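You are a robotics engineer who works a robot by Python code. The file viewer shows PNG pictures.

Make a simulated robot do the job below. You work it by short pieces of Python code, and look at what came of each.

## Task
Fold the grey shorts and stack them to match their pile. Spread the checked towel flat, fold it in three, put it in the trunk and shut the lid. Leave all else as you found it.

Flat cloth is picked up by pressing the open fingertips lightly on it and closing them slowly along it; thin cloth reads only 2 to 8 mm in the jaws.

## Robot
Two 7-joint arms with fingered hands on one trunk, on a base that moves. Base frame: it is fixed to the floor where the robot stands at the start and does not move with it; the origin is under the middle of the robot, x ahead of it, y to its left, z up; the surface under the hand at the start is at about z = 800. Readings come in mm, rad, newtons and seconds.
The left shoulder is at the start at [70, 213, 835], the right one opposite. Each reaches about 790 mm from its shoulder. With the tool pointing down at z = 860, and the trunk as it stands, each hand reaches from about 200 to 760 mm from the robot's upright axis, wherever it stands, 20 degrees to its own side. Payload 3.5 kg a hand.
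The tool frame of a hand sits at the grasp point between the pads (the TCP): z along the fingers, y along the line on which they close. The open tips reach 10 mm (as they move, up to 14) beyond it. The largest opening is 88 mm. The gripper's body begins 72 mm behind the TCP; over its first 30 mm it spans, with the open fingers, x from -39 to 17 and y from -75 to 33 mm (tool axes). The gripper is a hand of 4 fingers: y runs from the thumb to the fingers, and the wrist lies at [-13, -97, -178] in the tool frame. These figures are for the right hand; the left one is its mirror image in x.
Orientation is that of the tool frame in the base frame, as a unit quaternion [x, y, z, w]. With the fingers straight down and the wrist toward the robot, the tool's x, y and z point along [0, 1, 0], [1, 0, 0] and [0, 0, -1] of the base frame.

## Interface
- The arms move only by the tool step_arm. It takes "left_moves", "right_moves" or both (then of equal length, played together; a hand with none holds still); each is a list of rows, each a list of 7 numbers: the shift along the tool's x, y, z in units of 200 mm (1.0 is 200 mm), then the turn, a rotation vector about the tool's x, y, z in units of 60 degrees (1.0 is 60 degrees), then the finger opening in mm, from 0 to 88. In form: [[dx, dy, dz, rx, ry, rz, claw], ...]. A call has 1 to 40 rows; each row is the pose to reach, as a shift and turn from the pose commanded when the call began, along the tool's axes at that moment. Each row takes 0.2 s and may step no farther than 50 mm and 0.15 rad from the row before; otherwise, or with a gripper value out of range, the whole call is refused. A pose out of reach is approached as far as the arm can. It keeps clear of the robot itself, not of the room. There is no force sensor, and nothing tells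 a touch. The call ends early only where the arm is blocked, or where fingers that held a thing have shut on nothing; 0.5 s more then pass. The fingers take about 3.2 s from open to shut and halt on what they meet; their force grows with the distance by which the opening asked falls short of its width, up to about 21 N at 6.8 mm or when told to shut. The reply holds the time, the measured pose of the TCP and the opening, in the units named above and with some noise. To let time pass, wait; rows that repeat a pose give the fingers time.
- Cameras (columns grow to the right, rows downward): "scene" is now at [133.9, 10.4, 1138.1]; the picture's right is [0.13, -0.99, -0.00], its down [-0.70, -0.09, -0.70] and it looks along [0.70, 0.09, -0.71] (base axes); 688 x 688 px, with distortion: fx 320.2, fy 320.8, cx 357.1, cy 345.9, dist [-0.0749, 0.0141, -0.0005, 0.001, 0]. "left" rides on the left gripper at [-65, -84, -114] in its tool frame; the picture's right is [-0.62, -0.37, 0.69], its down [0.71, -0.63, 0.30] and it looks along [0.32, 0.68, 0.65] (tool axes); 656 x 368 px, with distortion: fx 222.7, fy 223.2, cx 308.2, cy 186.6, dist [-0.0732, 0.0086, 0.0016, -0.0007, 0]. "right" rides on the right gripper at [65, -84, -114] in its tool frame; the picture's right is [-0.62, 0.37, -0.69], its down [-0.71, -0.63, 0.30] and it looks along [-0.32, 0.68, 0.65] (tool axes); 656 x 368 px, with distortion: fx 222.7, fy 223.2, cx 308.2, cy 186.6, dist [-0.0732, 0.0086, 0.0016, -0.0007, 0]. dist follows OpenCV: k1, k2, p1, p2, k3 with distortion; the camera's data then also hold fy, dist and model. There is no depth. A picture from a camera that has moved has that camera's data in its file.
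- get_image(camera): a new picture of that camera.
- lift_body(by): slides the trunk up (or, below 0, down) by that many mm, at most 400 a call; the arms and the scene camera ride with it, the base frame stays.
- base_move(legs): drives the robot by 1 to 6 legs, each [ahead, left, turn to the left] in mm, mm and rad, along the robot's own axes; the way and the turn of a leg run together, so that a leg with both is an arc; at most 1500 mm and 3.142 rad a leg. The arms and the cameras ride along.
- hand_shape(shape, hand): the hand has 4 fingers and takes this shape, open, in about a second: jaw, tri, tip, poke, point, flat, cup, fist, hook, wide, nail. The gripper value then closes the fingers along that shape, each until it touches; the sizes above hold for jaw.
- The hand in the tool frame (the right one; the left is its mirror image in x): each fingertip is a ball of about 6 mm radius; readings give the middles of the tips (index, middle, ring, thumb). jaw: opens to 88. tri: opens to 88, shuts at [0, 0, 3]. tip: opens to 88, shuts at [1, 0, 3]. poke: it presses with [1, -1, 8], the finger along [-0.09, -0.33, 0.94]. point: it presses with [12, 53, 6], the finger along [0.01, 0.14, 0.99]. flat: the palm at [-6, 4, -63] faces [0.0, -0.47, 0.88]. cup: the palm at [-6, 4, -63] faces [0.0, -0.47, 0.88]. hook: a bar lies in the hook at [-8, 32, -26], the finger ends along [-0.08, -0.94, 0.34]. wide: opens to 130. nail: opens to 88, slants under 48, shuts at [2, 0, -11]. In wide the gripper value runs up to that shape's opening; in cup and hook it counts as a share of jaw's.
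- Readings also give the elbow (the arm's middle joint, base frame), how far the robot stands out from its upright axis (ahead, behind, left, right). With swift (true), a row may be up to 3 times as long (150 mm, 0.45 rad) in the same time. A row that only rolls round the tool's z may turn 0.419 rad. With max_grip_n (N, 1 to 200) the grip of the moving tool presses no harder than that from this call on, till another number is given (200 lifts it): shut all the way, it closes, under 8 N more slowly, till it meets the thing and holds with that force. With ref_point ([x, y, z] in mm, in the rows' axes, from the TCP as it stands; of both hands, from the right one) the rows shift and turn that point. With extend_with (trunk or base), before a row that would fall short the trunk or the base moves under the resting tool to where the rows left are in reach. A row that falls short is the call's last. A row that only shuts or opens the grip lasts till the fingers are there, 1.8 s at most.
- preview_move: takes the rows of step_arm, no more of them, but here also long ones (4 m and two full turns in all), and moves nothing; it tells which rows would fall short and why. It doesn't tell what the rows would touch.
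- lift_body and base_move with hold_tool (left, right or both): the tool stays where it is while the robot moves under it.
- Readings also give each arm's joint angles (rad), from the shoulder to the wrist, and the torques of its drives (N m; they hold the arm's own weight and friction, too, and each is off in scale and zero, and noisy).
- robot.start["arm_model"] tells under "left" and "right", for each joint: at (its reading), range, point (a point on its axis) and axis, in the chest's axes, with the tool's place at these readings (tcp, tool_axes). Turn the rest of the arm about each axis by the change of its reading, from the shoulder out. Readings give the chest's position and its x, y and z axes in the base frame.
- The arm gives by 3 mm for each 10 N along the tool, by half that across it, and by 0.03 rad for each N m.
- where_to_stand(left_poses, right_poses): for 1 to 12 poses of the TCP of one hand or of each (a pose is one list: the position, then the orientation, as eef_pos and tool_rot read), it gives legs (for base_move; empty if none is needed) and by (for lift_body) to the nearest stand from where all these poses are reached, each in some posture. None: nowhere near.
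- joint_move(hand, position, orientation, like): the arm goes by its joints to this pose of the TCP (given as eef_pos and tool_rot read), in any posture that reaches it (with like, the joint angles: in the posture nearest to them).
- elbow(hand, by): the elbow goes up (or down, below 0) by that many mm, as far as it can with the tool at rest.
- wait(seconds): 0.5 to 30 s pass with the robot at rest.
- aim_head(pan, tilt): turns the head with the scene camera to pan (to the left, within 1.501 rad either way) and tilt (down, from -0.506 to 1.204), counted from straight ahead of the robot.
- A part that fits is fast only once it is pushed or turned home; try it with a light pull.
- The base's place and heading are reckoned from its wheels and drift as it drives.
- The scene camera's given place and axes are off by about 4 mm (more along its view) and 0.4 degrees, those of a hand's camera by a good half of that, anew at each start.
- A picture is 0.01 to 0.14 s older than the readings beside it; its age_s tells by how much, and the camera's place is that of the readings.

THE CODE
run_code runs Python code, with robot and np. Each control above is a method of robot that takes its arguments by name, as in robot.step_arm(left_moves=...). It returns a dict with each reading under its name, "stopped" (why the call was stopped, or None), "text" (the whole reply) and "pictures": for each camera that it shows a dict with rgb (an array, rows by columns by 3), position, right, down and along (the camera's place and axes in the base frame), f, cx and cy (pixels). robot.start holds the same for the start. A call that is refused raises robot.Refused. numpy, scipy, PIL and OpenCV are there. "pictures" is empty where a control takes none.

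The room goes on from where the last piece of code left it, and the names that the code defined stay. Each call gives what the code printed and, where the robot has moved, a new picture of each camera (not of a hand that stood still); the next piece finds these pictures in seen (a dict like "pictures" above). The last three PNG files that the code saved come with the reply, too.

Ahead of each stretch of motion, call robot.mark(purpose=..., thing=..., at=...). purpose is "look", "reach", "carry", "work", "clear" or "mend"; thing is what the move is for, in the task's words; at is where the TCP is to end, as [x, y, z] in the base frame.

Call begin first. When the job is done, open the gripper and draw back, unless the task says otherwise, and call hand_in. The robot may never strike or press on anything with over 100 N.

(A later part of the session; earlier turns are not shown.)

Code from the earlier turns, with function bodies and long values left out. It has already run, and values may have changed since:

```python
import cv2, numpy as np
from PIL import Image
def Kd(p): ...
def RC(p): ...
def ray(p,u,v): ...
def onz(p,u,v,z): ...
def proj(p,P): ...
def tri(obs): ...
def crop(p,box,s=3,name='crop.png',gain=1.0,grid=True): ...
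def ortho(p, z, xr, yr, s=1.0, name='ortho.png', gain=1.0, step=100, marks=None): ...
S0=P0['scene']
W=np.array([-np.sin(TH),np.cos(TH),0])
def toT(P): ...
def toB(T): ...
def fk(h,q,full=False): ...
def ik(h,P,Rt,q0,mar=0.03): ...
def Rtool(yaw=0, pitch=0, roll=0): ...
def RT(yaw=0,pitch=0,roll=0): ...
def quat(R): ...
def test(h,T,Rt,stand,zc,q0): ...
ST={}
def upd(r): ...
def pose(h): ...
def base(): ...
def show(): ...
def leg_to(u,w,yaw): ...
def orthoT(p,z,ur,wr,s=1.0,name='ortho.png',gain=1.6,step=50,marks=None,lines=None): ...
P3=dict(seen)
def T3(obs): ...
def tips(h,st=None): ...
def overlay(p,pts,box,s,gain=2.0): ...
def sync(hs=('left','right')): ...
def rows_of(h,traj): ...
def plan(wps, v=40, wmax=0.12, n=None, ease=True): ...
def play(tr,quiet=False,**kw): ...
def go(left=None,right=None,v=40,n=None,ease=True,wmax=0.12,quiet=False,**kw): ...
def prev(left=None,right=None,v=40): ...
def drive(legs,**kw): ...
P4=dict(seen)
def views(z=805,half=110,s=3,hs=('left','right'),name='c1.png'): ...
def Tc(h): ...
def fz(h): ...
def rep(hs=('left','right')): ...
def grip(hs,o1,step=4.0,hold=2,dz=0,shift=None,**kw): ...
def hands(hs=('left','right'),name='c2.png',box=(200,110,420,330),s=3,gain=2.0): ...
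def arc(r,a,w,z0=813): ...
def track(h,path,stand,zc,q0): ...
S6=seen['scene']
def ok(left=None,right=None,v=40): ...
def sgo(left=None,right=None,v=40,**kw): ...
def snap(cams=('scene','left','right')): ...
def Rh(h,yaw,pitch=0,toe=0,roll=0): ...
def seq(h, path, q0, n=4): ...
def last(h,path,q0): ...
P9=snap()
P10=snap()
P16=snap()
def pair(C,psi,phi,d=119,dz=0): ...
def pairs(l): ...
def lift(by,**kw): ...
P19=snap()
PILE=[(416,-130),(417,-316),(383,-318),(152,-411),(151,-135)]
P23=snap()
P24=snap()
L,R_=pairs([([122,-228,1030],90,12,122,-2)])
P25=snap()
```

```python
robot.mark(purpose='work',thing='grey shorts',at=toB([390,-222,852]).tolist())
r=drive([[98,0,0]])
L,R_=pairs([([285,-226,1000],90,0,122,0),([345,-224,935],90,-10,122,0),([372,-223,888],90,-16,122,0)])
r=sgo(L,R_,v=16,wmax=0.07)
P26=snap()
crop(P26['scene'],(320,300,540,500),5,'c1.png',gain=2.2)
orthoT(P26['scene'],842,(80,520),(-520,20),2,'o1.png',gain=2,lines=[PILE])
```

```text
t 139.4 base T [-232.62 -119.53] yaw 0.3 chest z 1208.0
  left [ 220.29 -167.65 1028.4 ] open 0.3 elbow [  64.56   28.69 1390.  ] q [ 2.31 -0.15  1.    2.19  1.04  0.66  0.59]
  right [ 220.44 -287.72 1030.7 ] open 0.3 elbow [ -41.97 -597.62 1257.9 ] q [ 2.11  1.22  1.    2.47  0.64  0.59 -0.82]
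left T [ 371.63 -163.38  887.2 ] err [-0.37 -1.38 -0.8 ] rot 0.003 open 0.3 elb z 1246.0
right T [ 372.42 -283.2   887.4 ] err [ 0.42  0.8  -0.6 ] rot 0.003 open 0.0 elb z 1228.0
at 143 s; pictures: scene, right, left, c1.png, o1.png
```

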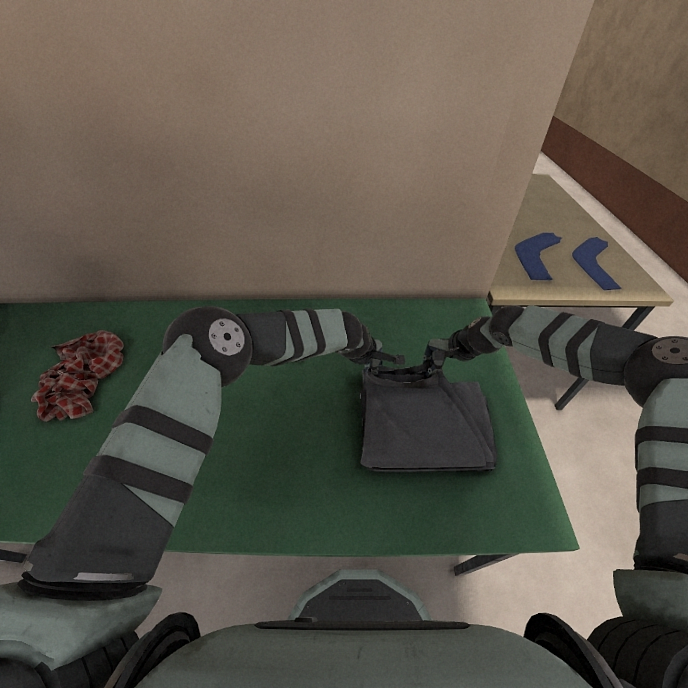

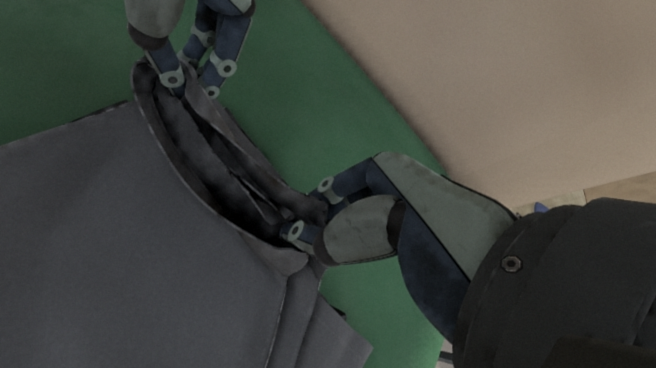

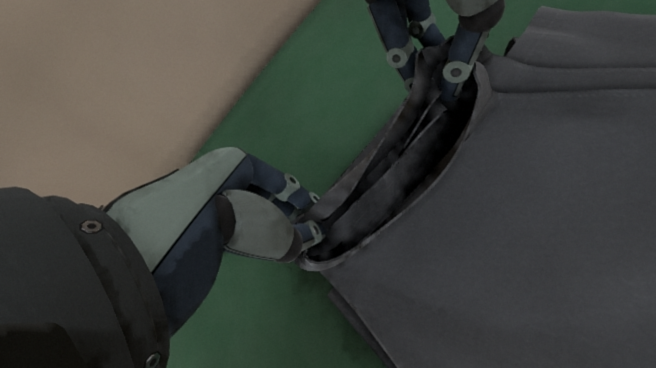

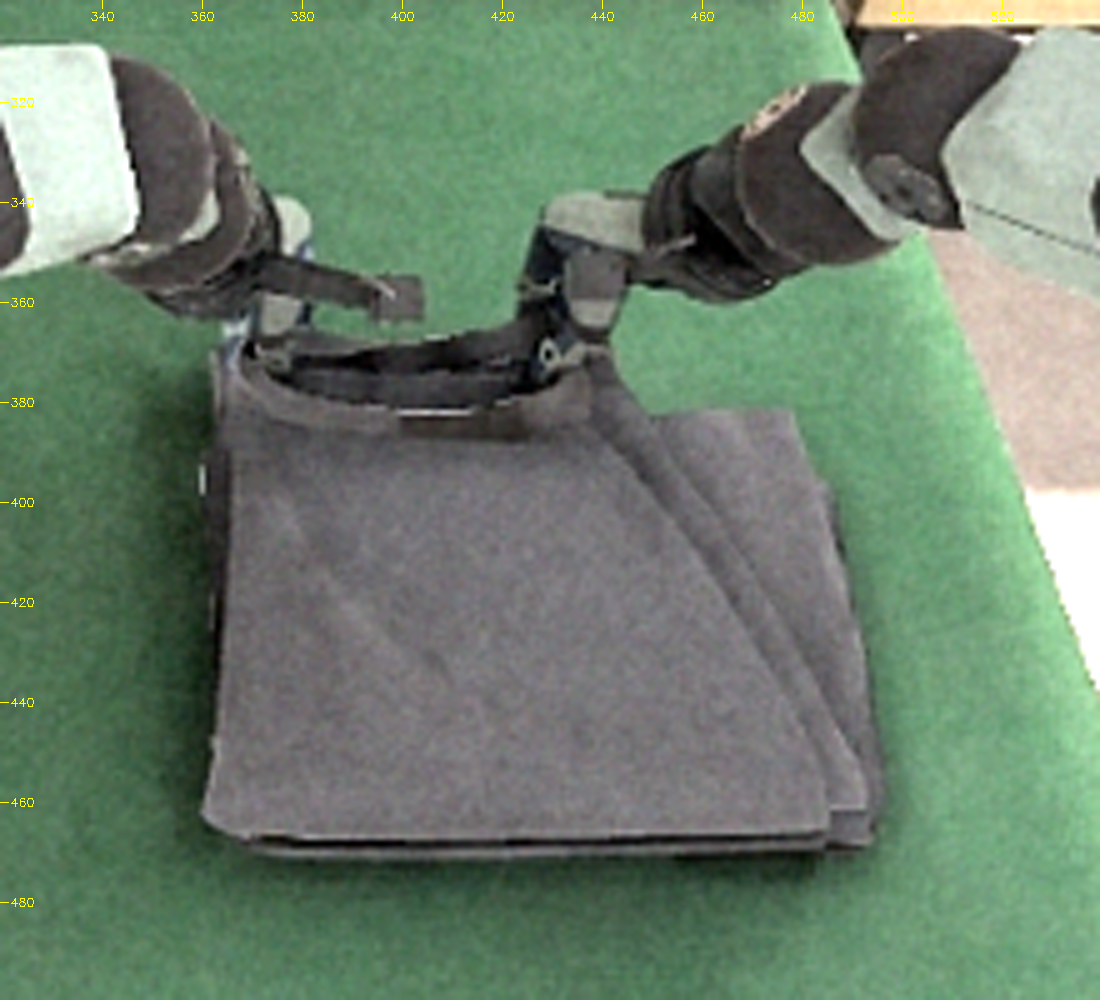

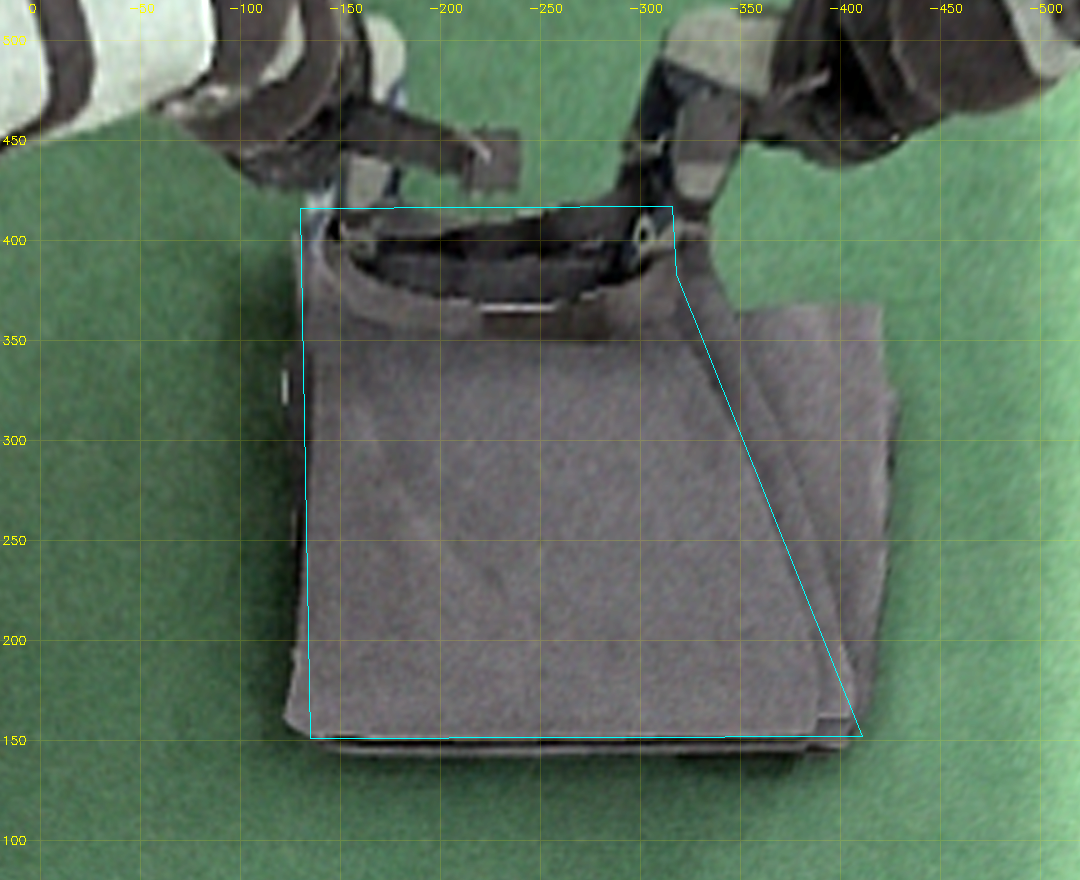

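```python
def wo(l,os): return [(a,b,o) for (a,b,_),o in zip(l,os)]
L,R_=pairs([([389,-220,858],90,-16,122,0)])
r=sgo(L,R_,v=12,wmax=0.07)
robot.mark(purpose='clear',thing='grey shorts',at=toB([420,-220,930]).tolist())
L,R_=pairs([([408,-220,857],90,-12,124,0),([424,-220,872],90,-6,126,0),([420,-215,925],90,0,150,0)])
r=sgo(wo(L,[36,44,48]),wo(R_,[36,44,48]),v=12,wmax=0.07)
P27=snap()
crop(P27['scene'],(320,300,540,500),5,'c1.png',gain=2.2)
orthoT(P27['scene'],842,(80,520),(-520,20),2,'o1.png',gain=2,lines=[PILE])
```

```text
left T [ 388.5  -160.93  857.5 ] err [-0.5  -1.93 -0.5 ] rot 0.005 open 0.3 elb z 1212.9
right T [ 389.11 -280.29  857.8 ] err [ 0.11  0.71 -0.2 ] rot 0.004 open 0.0 elb z 1205.0
left T [ 420.   -141.03  924.9 ] err [ 0.   -1.03 -0.1 ] rot 0.003 open 48.4 elb z 1265.1
right T [ 420.65 -288.62  925.5 ] err [0.65 1.38 0.5 ] rot 0.007 open 47.9 elb z 1233.1
at 148 s; pictures: scene, right, left, c1.png, o1.png
```

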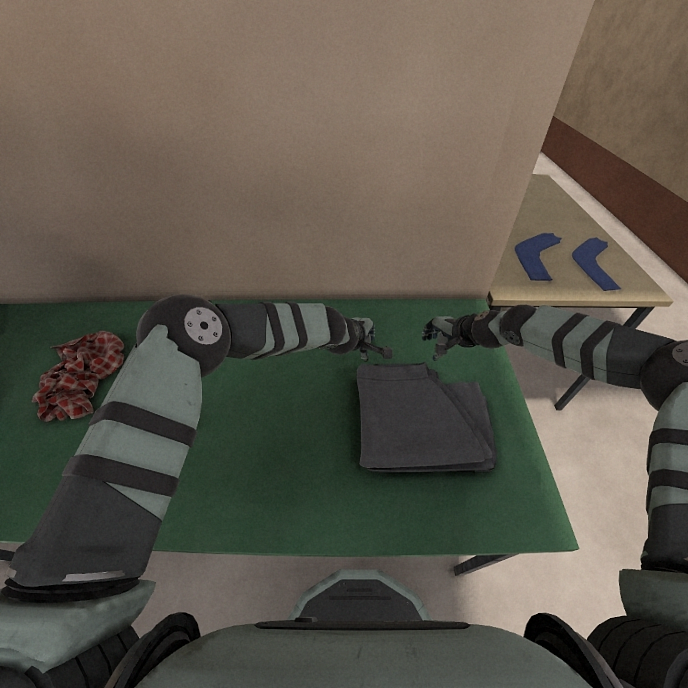

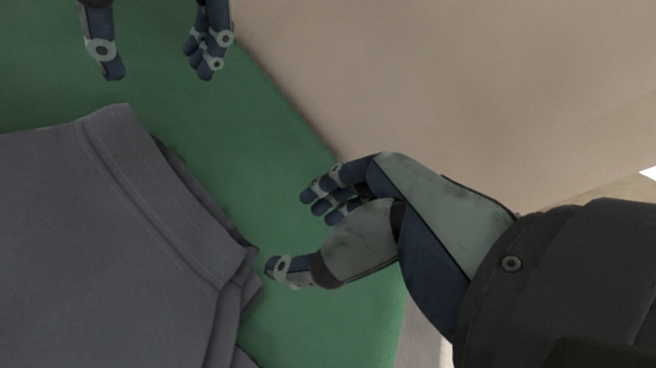

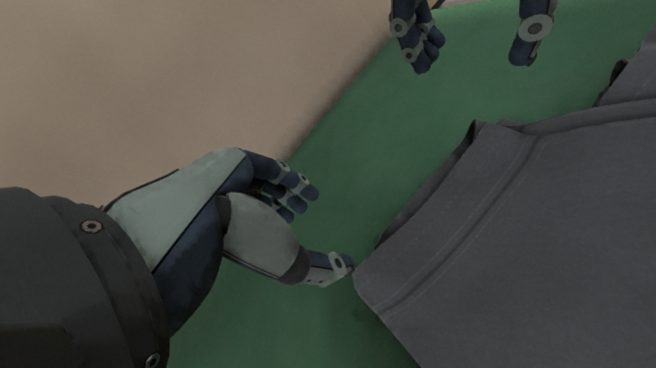

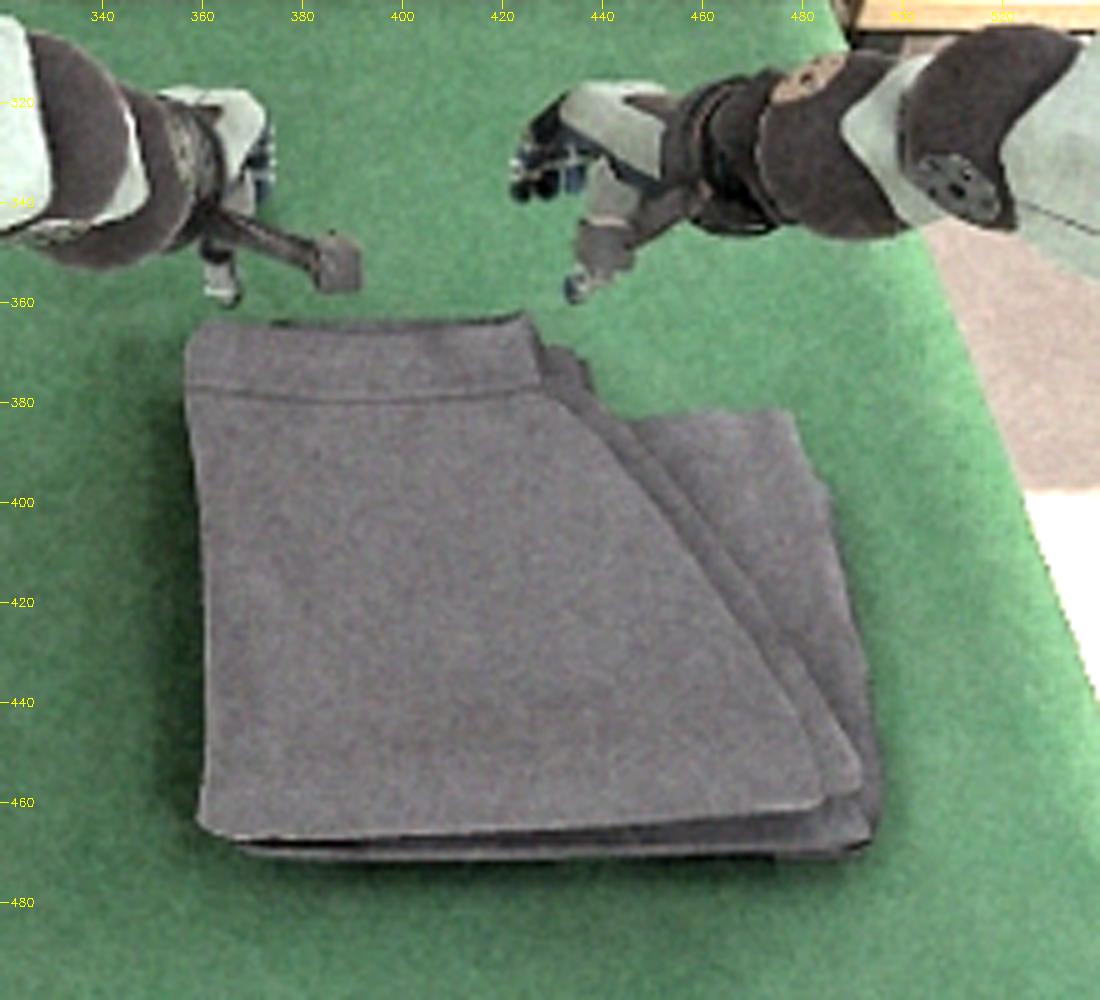

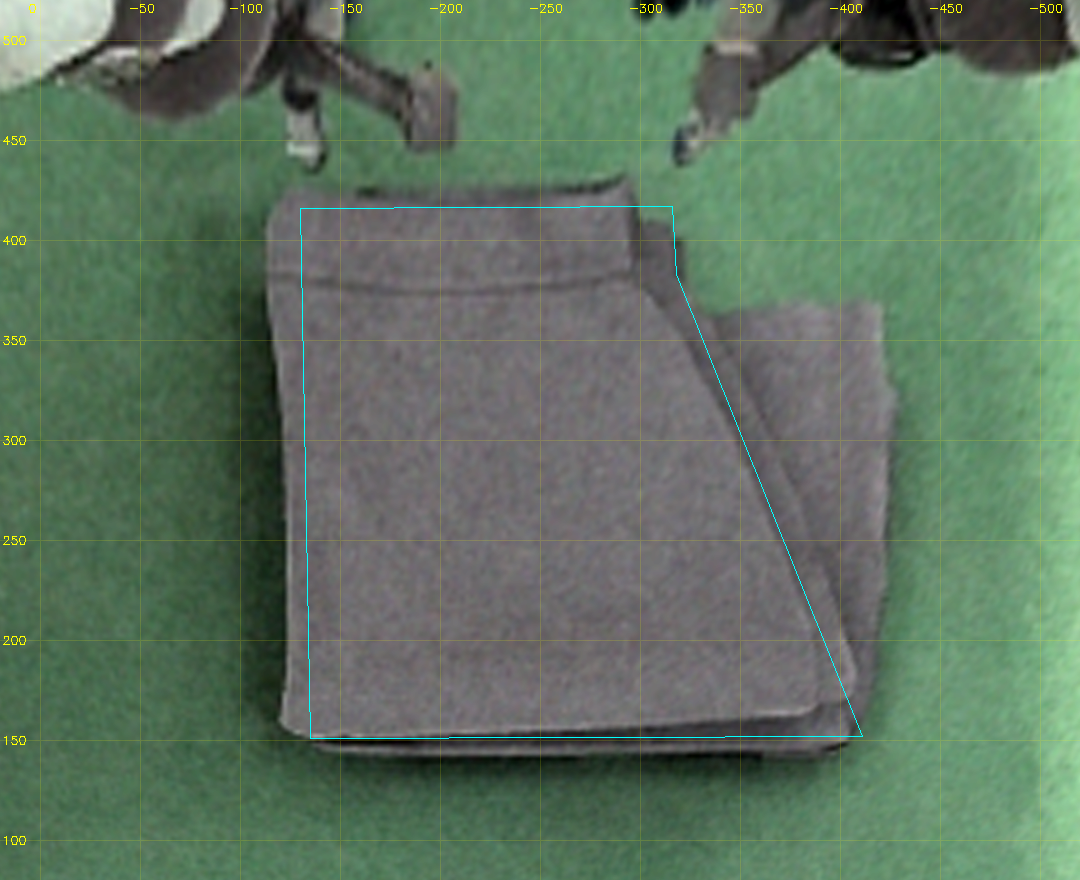

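```python
crop(P19['scene'],(0,280,360,580),3.4,'c1.png',gain=2.4)
crop(S0,(0,0,260,270),4,'c2.png',gain=2.0)
crop(P9['scene'],(0,180,360,580),2.8,'c3.png',gain=2.4)
```

```text
at 148 s; pictures: c1.png, c2.png, c3.png
```

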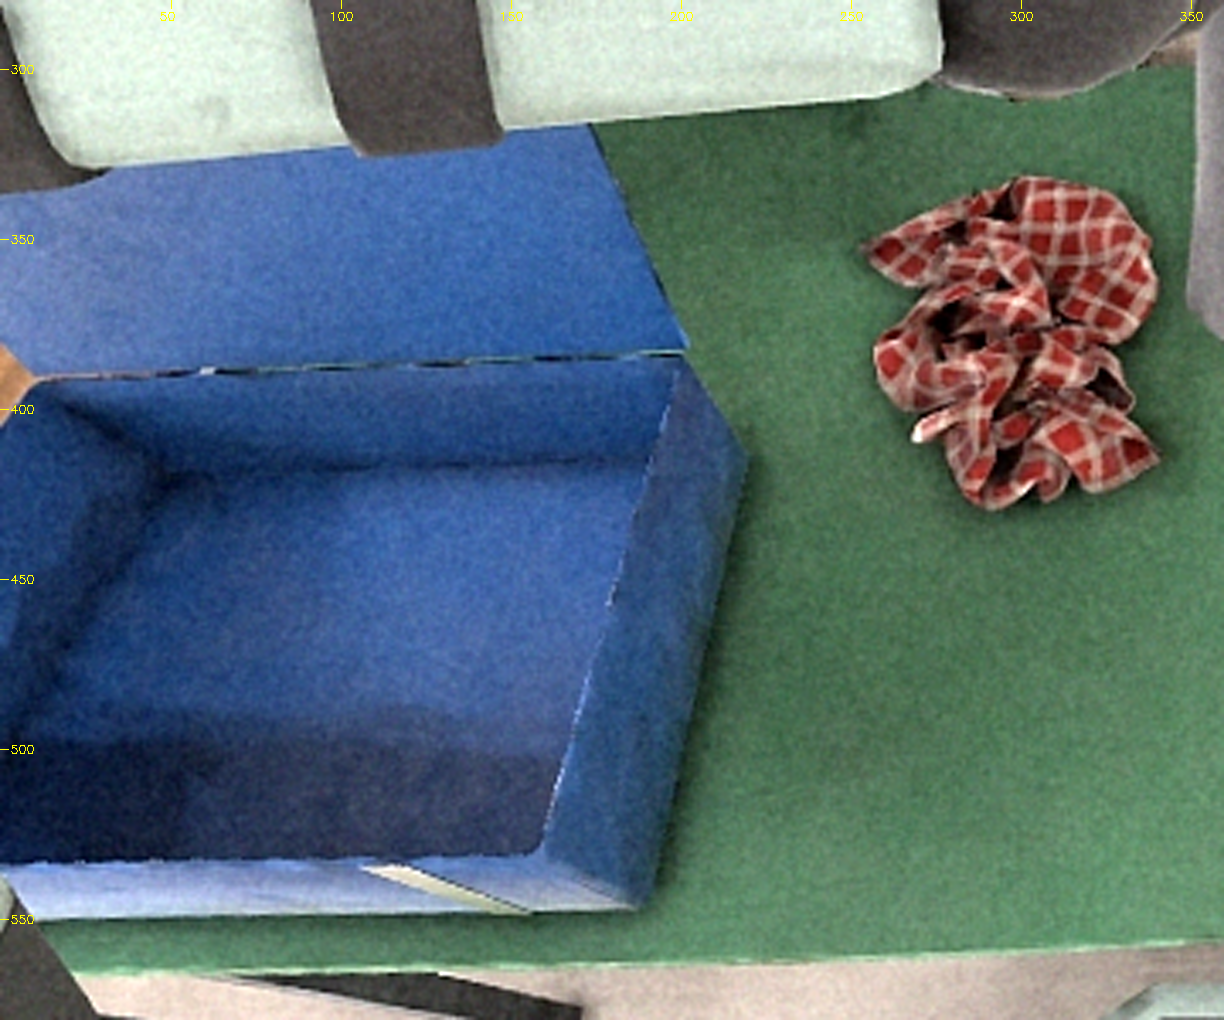

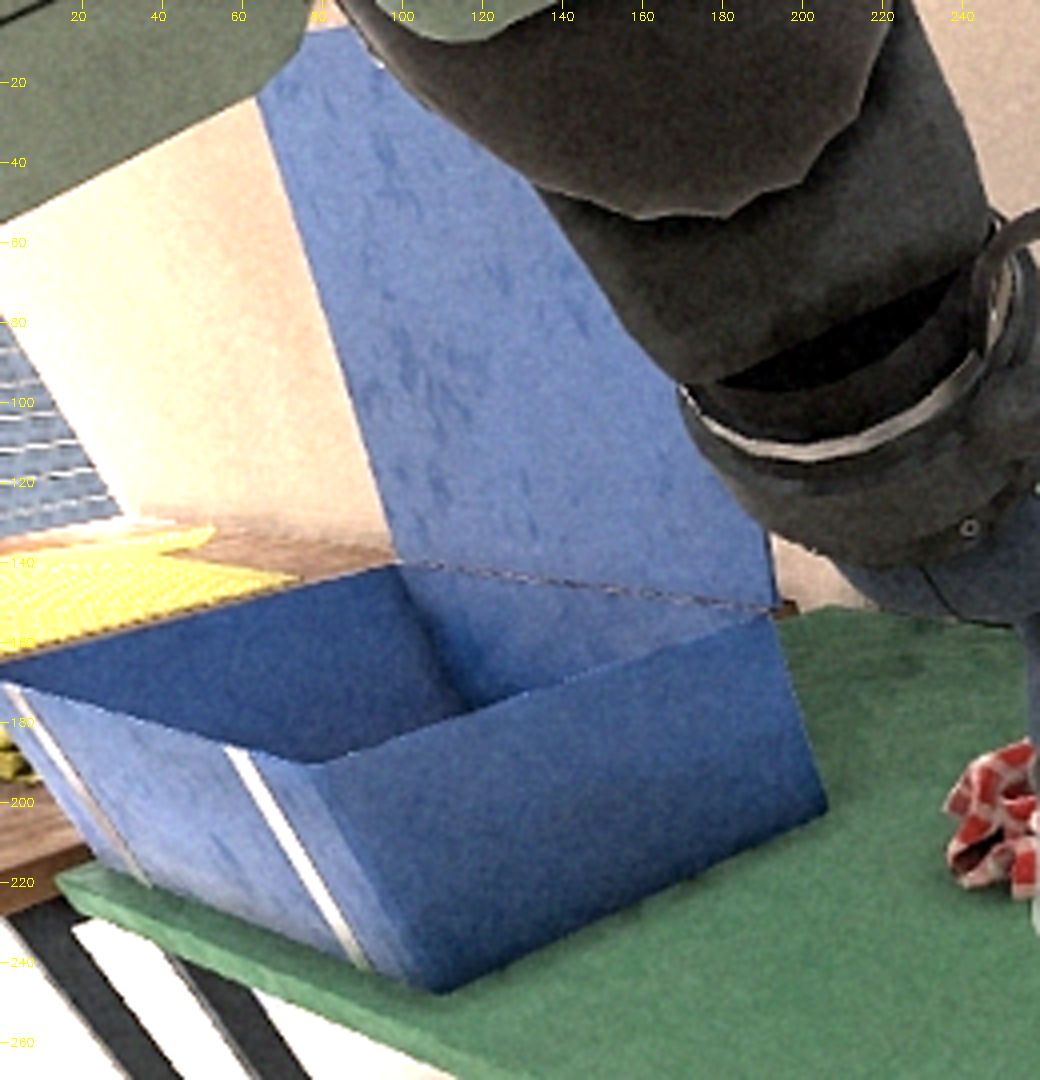

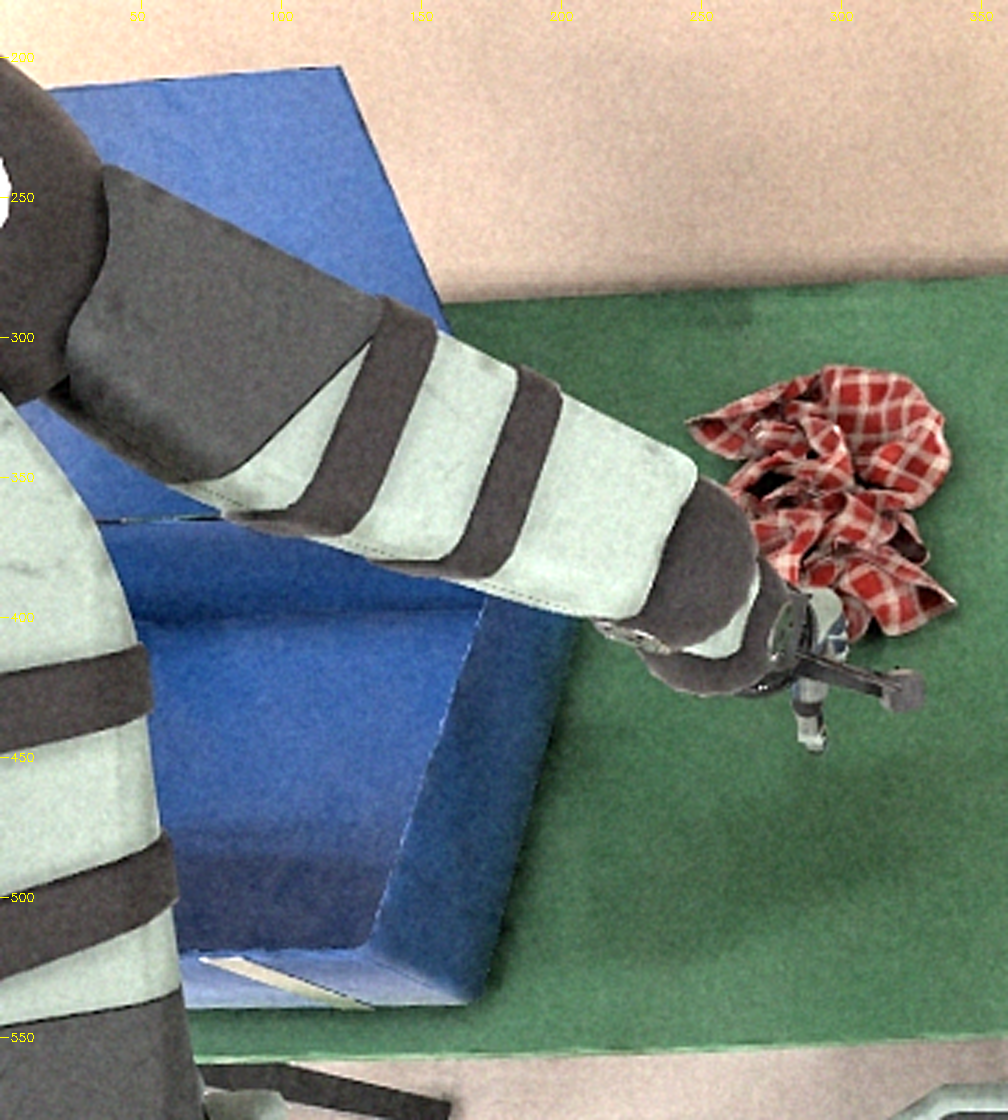

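```python
S9=P9['scene'];S19=P19['scene']
print('front right top',T3([(S0,79,190.5),(S9,132,518),(S19,159,531)]))
print('back right top',T3([(S0,192,152.5),(S19,201,384)]))
print('back left top',T3([(S0,99,140),(S19,10,391.5)]))
print('front right bottom',T3([(S0,110,248),(S9,169,537),(S19,188,547)]),toT(onz(S19,188,547,800)))
print('back right bottom',T3([(S0,206,201),(S19,220,414)]),toT(onz(S19,220,414,800)))
r_=ray(S9,121.5,203.5);o_=np.array(S9['position']);t_=(872-toT(o_)[1])/(r_@W);print('lid top right',toT(o_+r_*t_))
ims=[]
for p,box in[(P9['left'],(180,30,360,180)),(P3['left'],(240,105,360,245)),(P4['left'],(240,120,360,260)),(P10['right'],(30,0,210,60)),(P16['left'],(490,290,590,368))]:
    x0,y0,x1,y1=box;c=np.clip(p['rgb'][y0:y1,x0:x1].astype(np.float32)*2,0,255).astype(np.uint8);c=cv2.resize(c,None,fx=4,fy=4,interpolation=cv2.INTER_CUBIC)
    z=np.zeros((600,720,3),np.uint8);z[:c.shape[0],:c.shape[1]]=c;ims.append(z)
Image.fromarray(np.vstack([np.hstack(ims[:2]),np.hstack([ims[2],np.vstack([ims[3][:260],ims[4][:340]])])])).save('c1.png')
crop(S19,(240,320,360,440),8,'c2.png',gain=2.2)
```

```text
front right top (array([ 18.86, 867.14, 931.06]), [4.5, 2.1, 2.7])
back right top (array([313.51, 871.63, 929.56]), [2.5, 2.5])
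back left top (array([ 313.05, 1327.03,  927.78]), [4.5, 4.5])
front right bottom (array([ 17.36, 871.63, 801.8 ]), [6.1, 1.8, 4.3]) [ 13.74 874.33 800.  ]
back right bottom (array([308.36, 868.08, 806.56]), [3.0, 3.0]) [309.22 872.21 800.  ]
lid top right [ 371.87  872.   1223.21]
at 148 s; pictures: c1.png, c2.png
```

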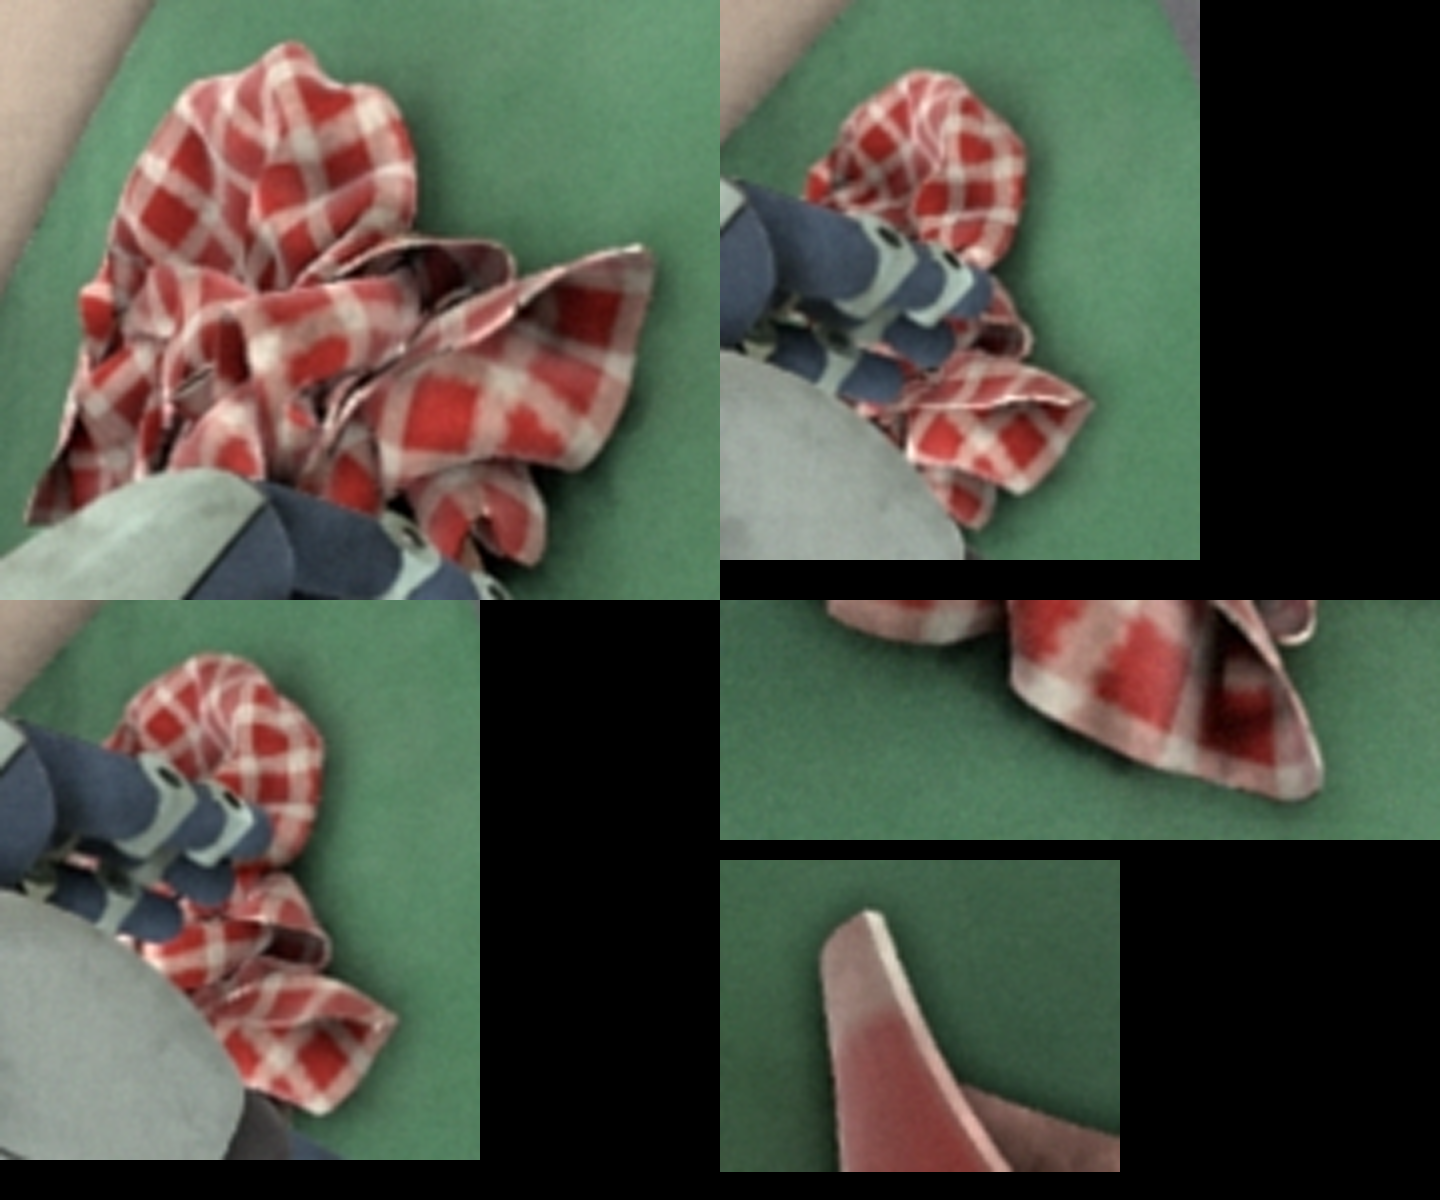

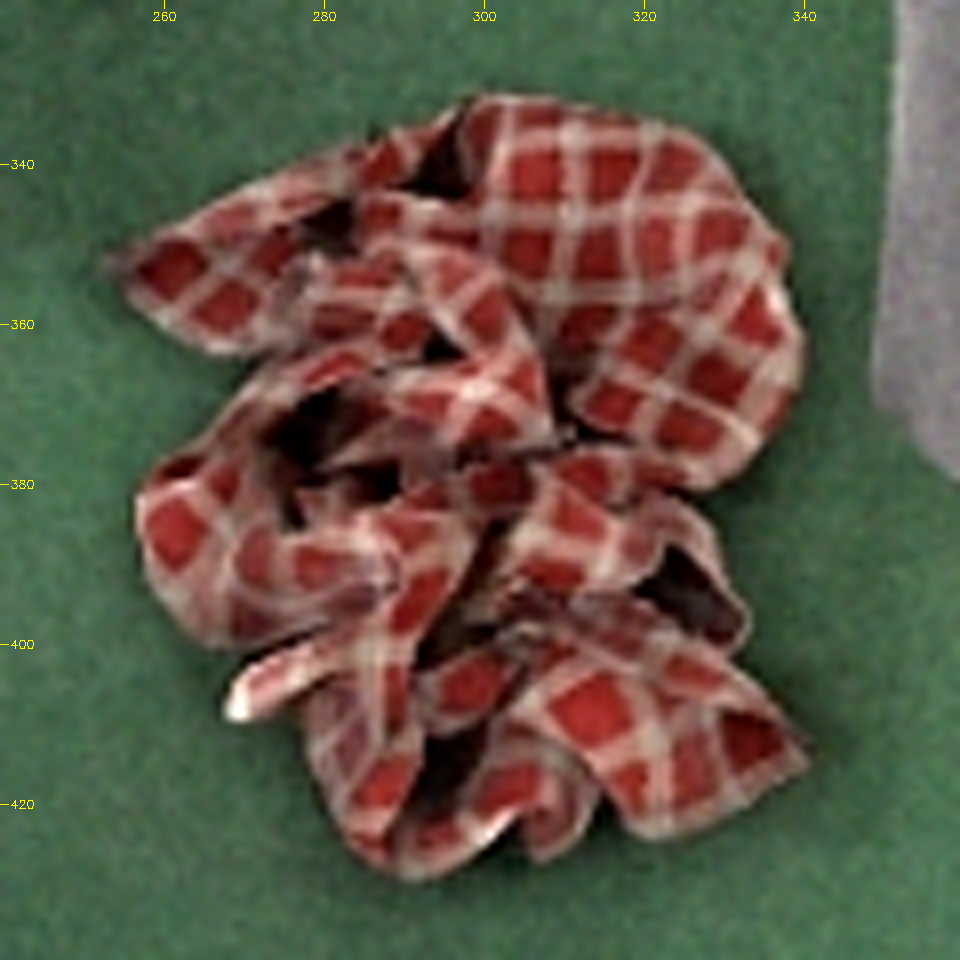

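```python
print('tip',T3([(P9['left'],342,92),(P3['left'],333,206),(P4['left'],339,225),(P10['right'],178,49),(P16['left'],527,303),(S19,340,414.5)]))
print('tip',T3([(P9['left'],342,92),(P10['right'],178,49),(P16['left'],527,303)]))
print('low bend',T3([(P9['left'],324,147),(P3['left'],316,228),(P4['left'],320,248),(P10['right'],103,21)]))
print('B',T3([(S19,253,353),(S9,245,330),(S6,160,303)]))
robot.mark(purpose='reach',thing='checked towel',at=toB([300,590,830]).tolist())
r=sgo([([330,-50,975],RT(-5,5),50),([235,-5,985],RT(0,5),50)],[([340,-330,975],RT(8,5),50),([240,-385,985],RT(10,5),50)],v=42)
r=drive([leg_to(-245,450,0)])
P28=snap()
orthoT(P28['scene'],820,(200,650),(480,900),2.4,'o1.png',gain=2)
crop(P28['left'],(120,0,480,260),3.4,'c1.png',gain=2.0)
```

```text
tip (array([289.53, 563.54, 820.46]), [4.4, 6.1, 7.1, 6.4, 5.4, 8.4])
tip (array([284.68, 563.07, 823.43]), [5.2, 5.6, 0.9])
low bend (array([283.31, 624.13, 800.94]), [4.1, 2.4, 2.0, 4.7])
B (array([499.42, 813.69, 814.99]), [4.6, 2.3, 2.7])
left T [235.52  -5.21 984.8 ] err [ 0.52 -0.21 -0.2 ] rot 0.006 open 50.4 elb z 1388.0
right T [ 240.33 -383.69  985.4 ] err [0.33 1.31 0.4 ] rot 0.002 open 50.4 elb z 1261.9
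t 153.9 base T [-243.64  450.46] yaw 0.1 chest z 1207.8
  left [221.78 560.49 984.6 ] open 50.4 elbow [  56.88  714.53 1387.9 ] q [2.31 0.24 0.71 2.27 0.83 0.5  0.25]
  right [226.06 182.55 986.2 ] open 50.4 elbow [ -62.37  -34.11 1263.  ] q [ 2.19  1.23  0.86  2.24  0.81  0.42 -0.89]
at 154 s; pictures: scene, right, left, o1.png, c1.png
```

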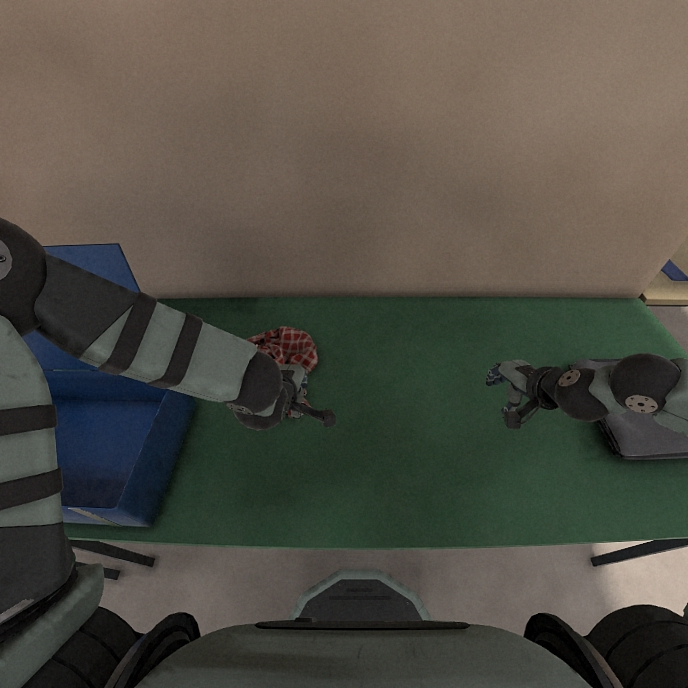

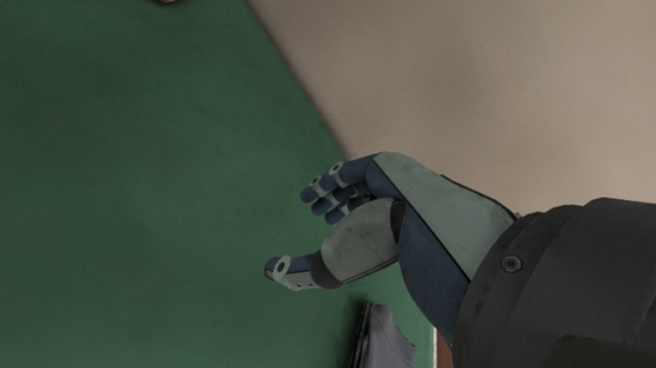

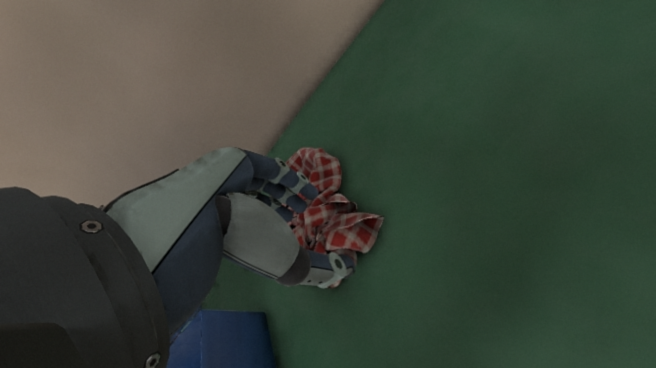

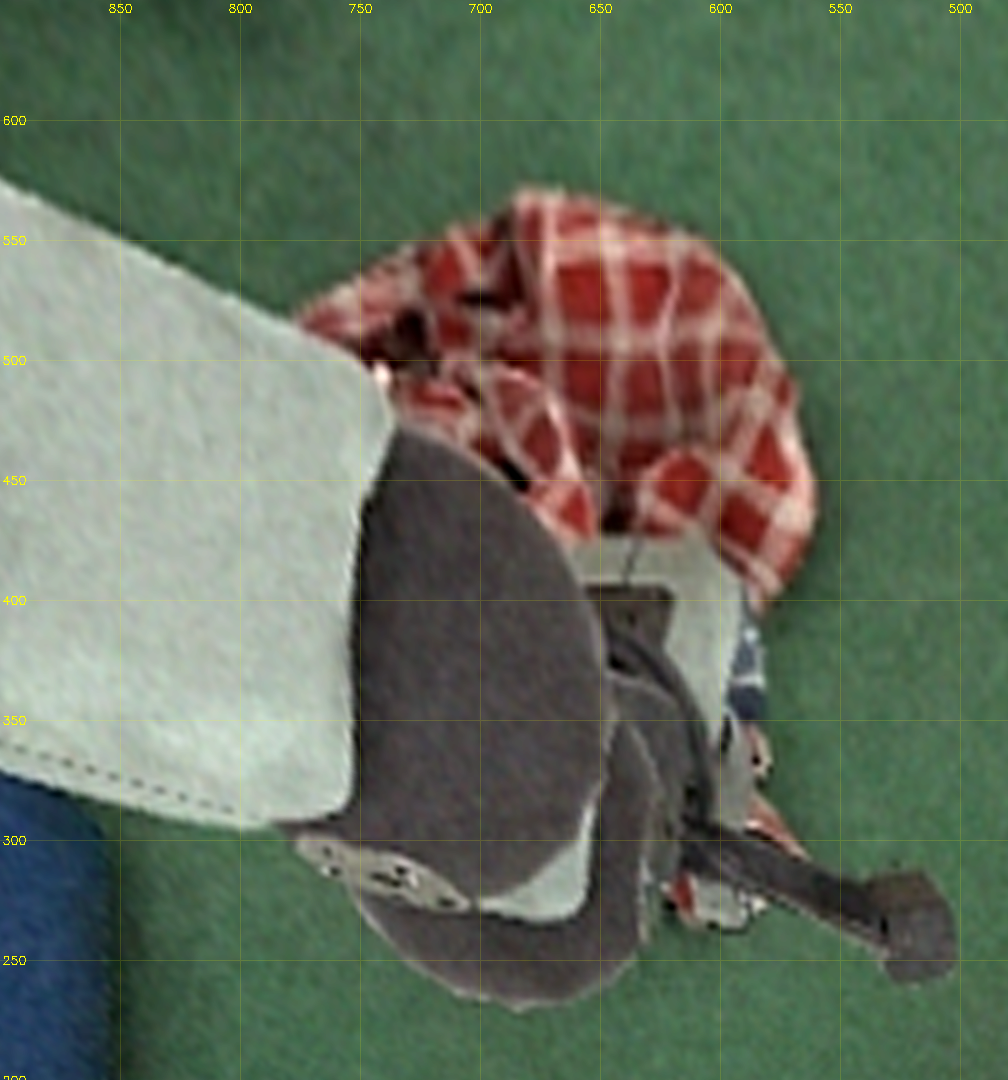

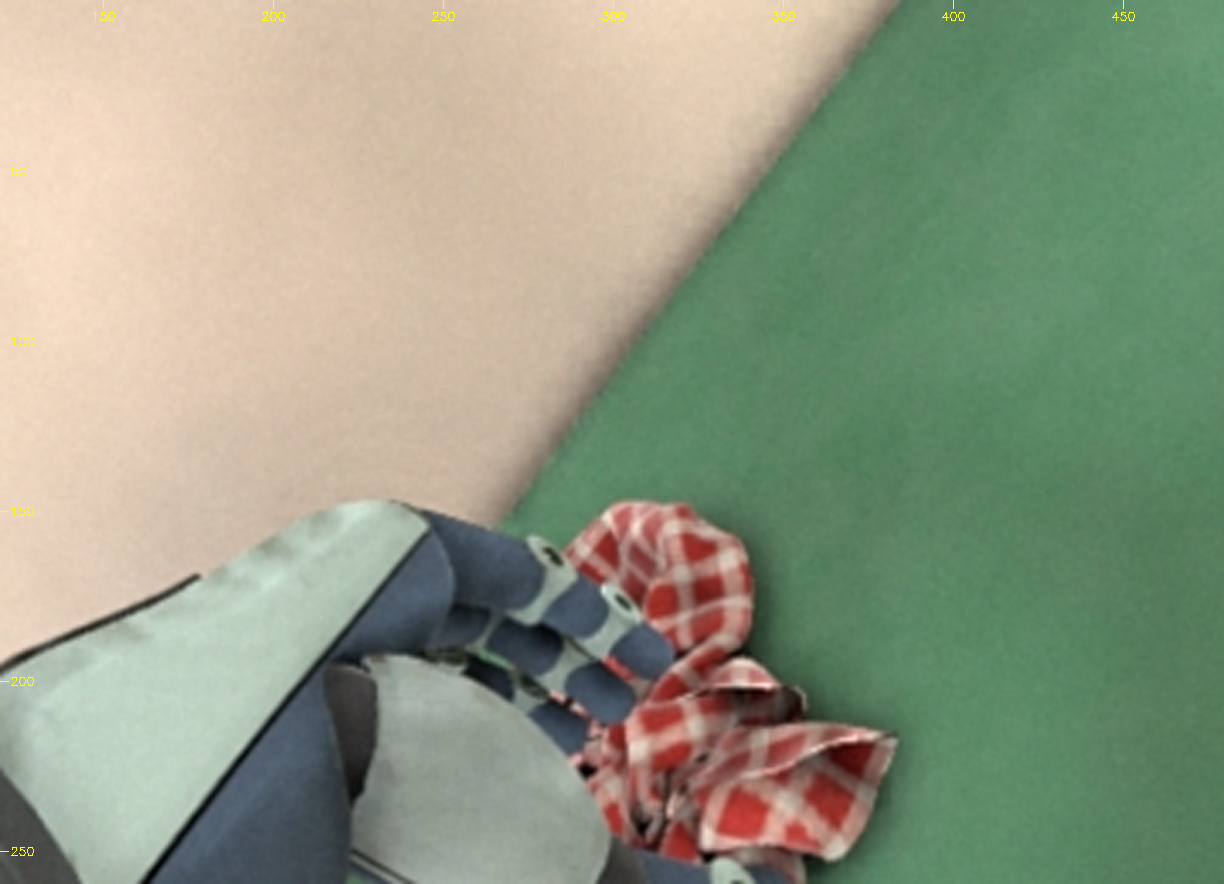

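```python
RA=Rh('left',-20,0,0,4)
r=sgo([([280,578,905],RA,44),([292,583,862],RA,42)],None,v=30)
P29=snap()
crop(P29['left'],(230,120,470,360),4.4,'c1.png',gain=2.0)
print([toT(t).round() for t in tips('left')])
```

```text
left T [292.06 582.32 862.1 ] err [ 0.06 -0.68  0.1 ] rot 0.002 open 41.7 elb z 1275.1
[array([315., 569., 859.]), array([321., 582., 858.]), array([326., 594., 860.]), array([265., 591., 859.])]
at 156 s; pictures: scene, left, c1.png
```

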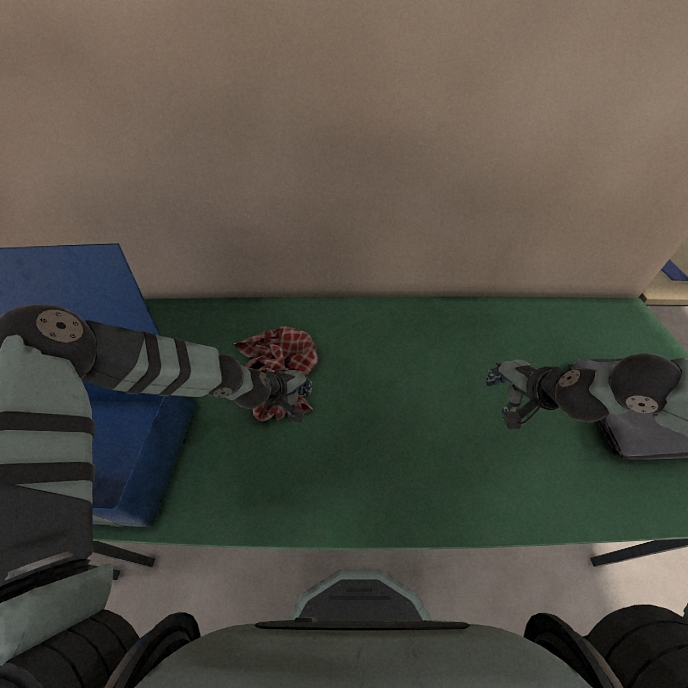

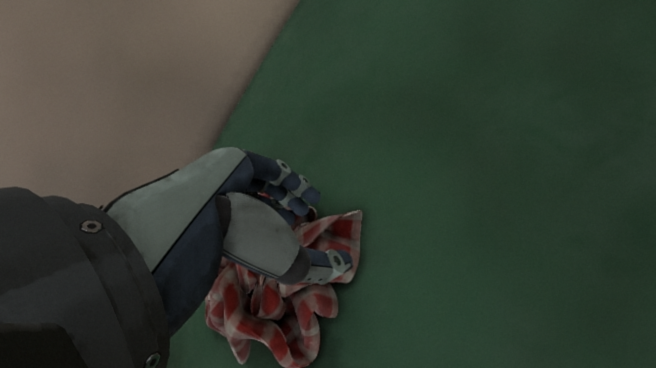

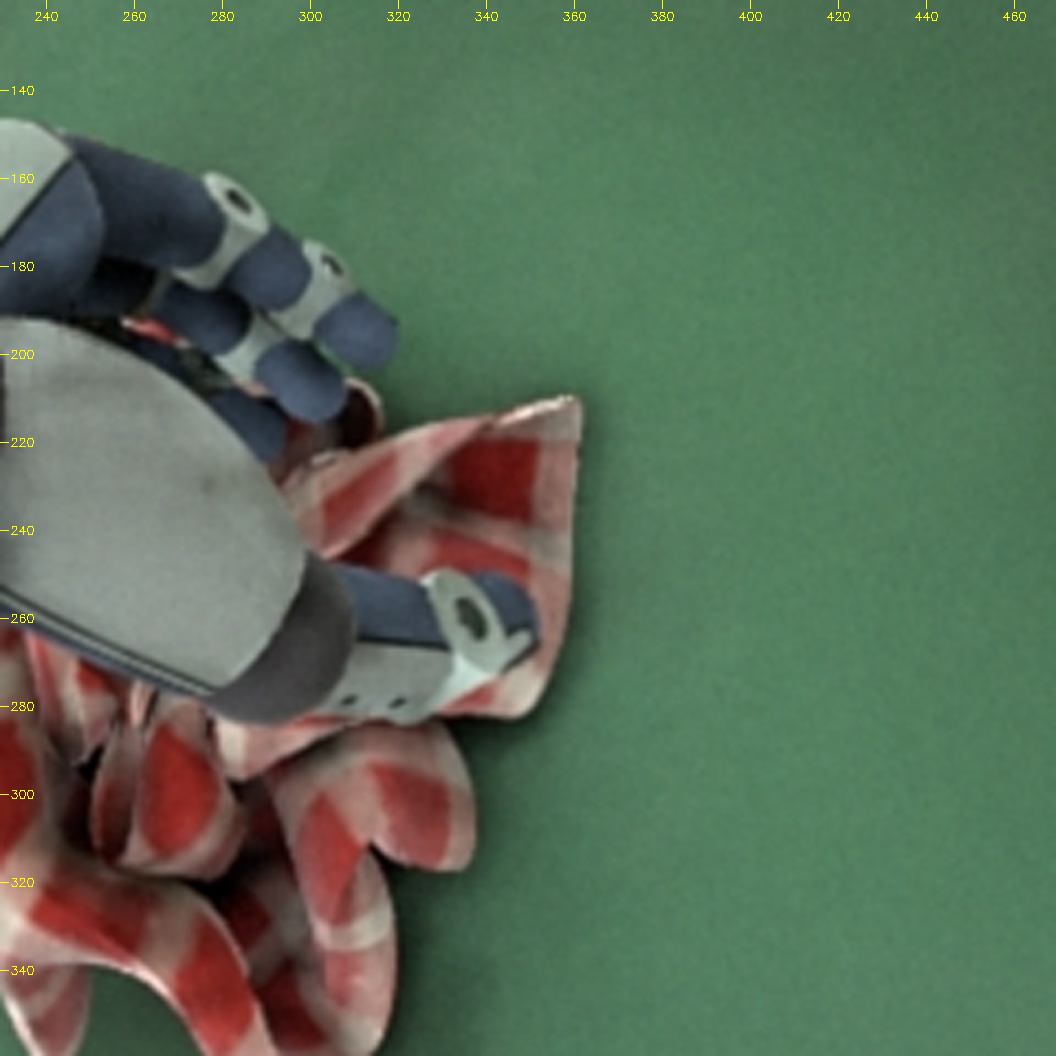

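```python
a,b=P28['left'],P29['left']
print('tip',T3([(a,383,216.5),(b,361,210)]))
print('bend',T3([(a,367,252),(b,349,282)]))
print('red sq corner1',T3([(a,377.5,221),(b,352,219.5)]))
print('red sq corner2',T3([(a,372.5,231.5),(b,350.5,238)]))
print('cross',T3([(a,363,218),(b,339,216)]))
print(toT(onz(P28['scene'],313,409,810)),toT(onz(P29['scene'],313,409,810)))
```

```text
tip (array([293.62, 557.28, 828.25]), [0.3, 0.3])
bend (array([289.59, 618.83, 792.56]), [0.1, 0.1])
red sq corner1 (array([295.02, 567.25, 828.84]), [1.1, 1.1])
red sq corner2 (array([283.4 , 578.97, 836.44]), [0.7, 0.7])
cross (array([283.75, 568.12, 866.81]), [2.6, 2.6])
[292.82 559.42 810.  ] [293.09 559.02 810.  ]
at 156 s; pictures: none, as the robot has not moved
```

```python
r=sgo([([295,580,835],None,42),([295,580,815.5],None,42)],None,v=14);rep(('left',))
P30=snap(('left',))
r=grip(('left',),0,step=5,hold=2);rep(('left',));print(ST['left_fingertips'])
P31=snap(('left',))
ims=[cv2.resize(np.clip(p['left']['rgb'][140:330,240:420].astype(np.float32)*2,0,255).astype(np.uint8),None,fx=3.6,fy=3.6,interpolation=cv2.INTER_CUBIC) for p in(P30,P31)]
Image.fromarray(np.hstack(ims)).save('c1.png')
```

```text
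left T [295.81 579.07 816.  ] err [ 0.81 -0.93  0.5 ] rot 0.002 open 41.7 elb z 1238.0
left cmd z 815.5 z 816.0 dz 0.5 tq [13.66 -0.76  3.67 -1.76 -0.79  0.49  0.02] open 41.7 tipz [3.3 3.1 0.9 3.2]
left T [295.63 579.53 815.5 ] err [ 0.63 -0.47  0.  ] rot 0.002 open 3.4 elb z 1238.0
left cmd z 815.5 z 815.5 dz 0.0 tq [13.98 -0.33  3.64 -1.25 -0.74  0.36  0.04] open 3.4 tipz [ 1.9  2.3 -0.4 -0.8]
[[-9.1, 4.1, 1.9], [8.6, 7.2, 2.3], [22.7, 3.4, -0.4], [-0.2, 2.2, -0.8]]
at 161 s; pictures: scene, left, c1.png
```

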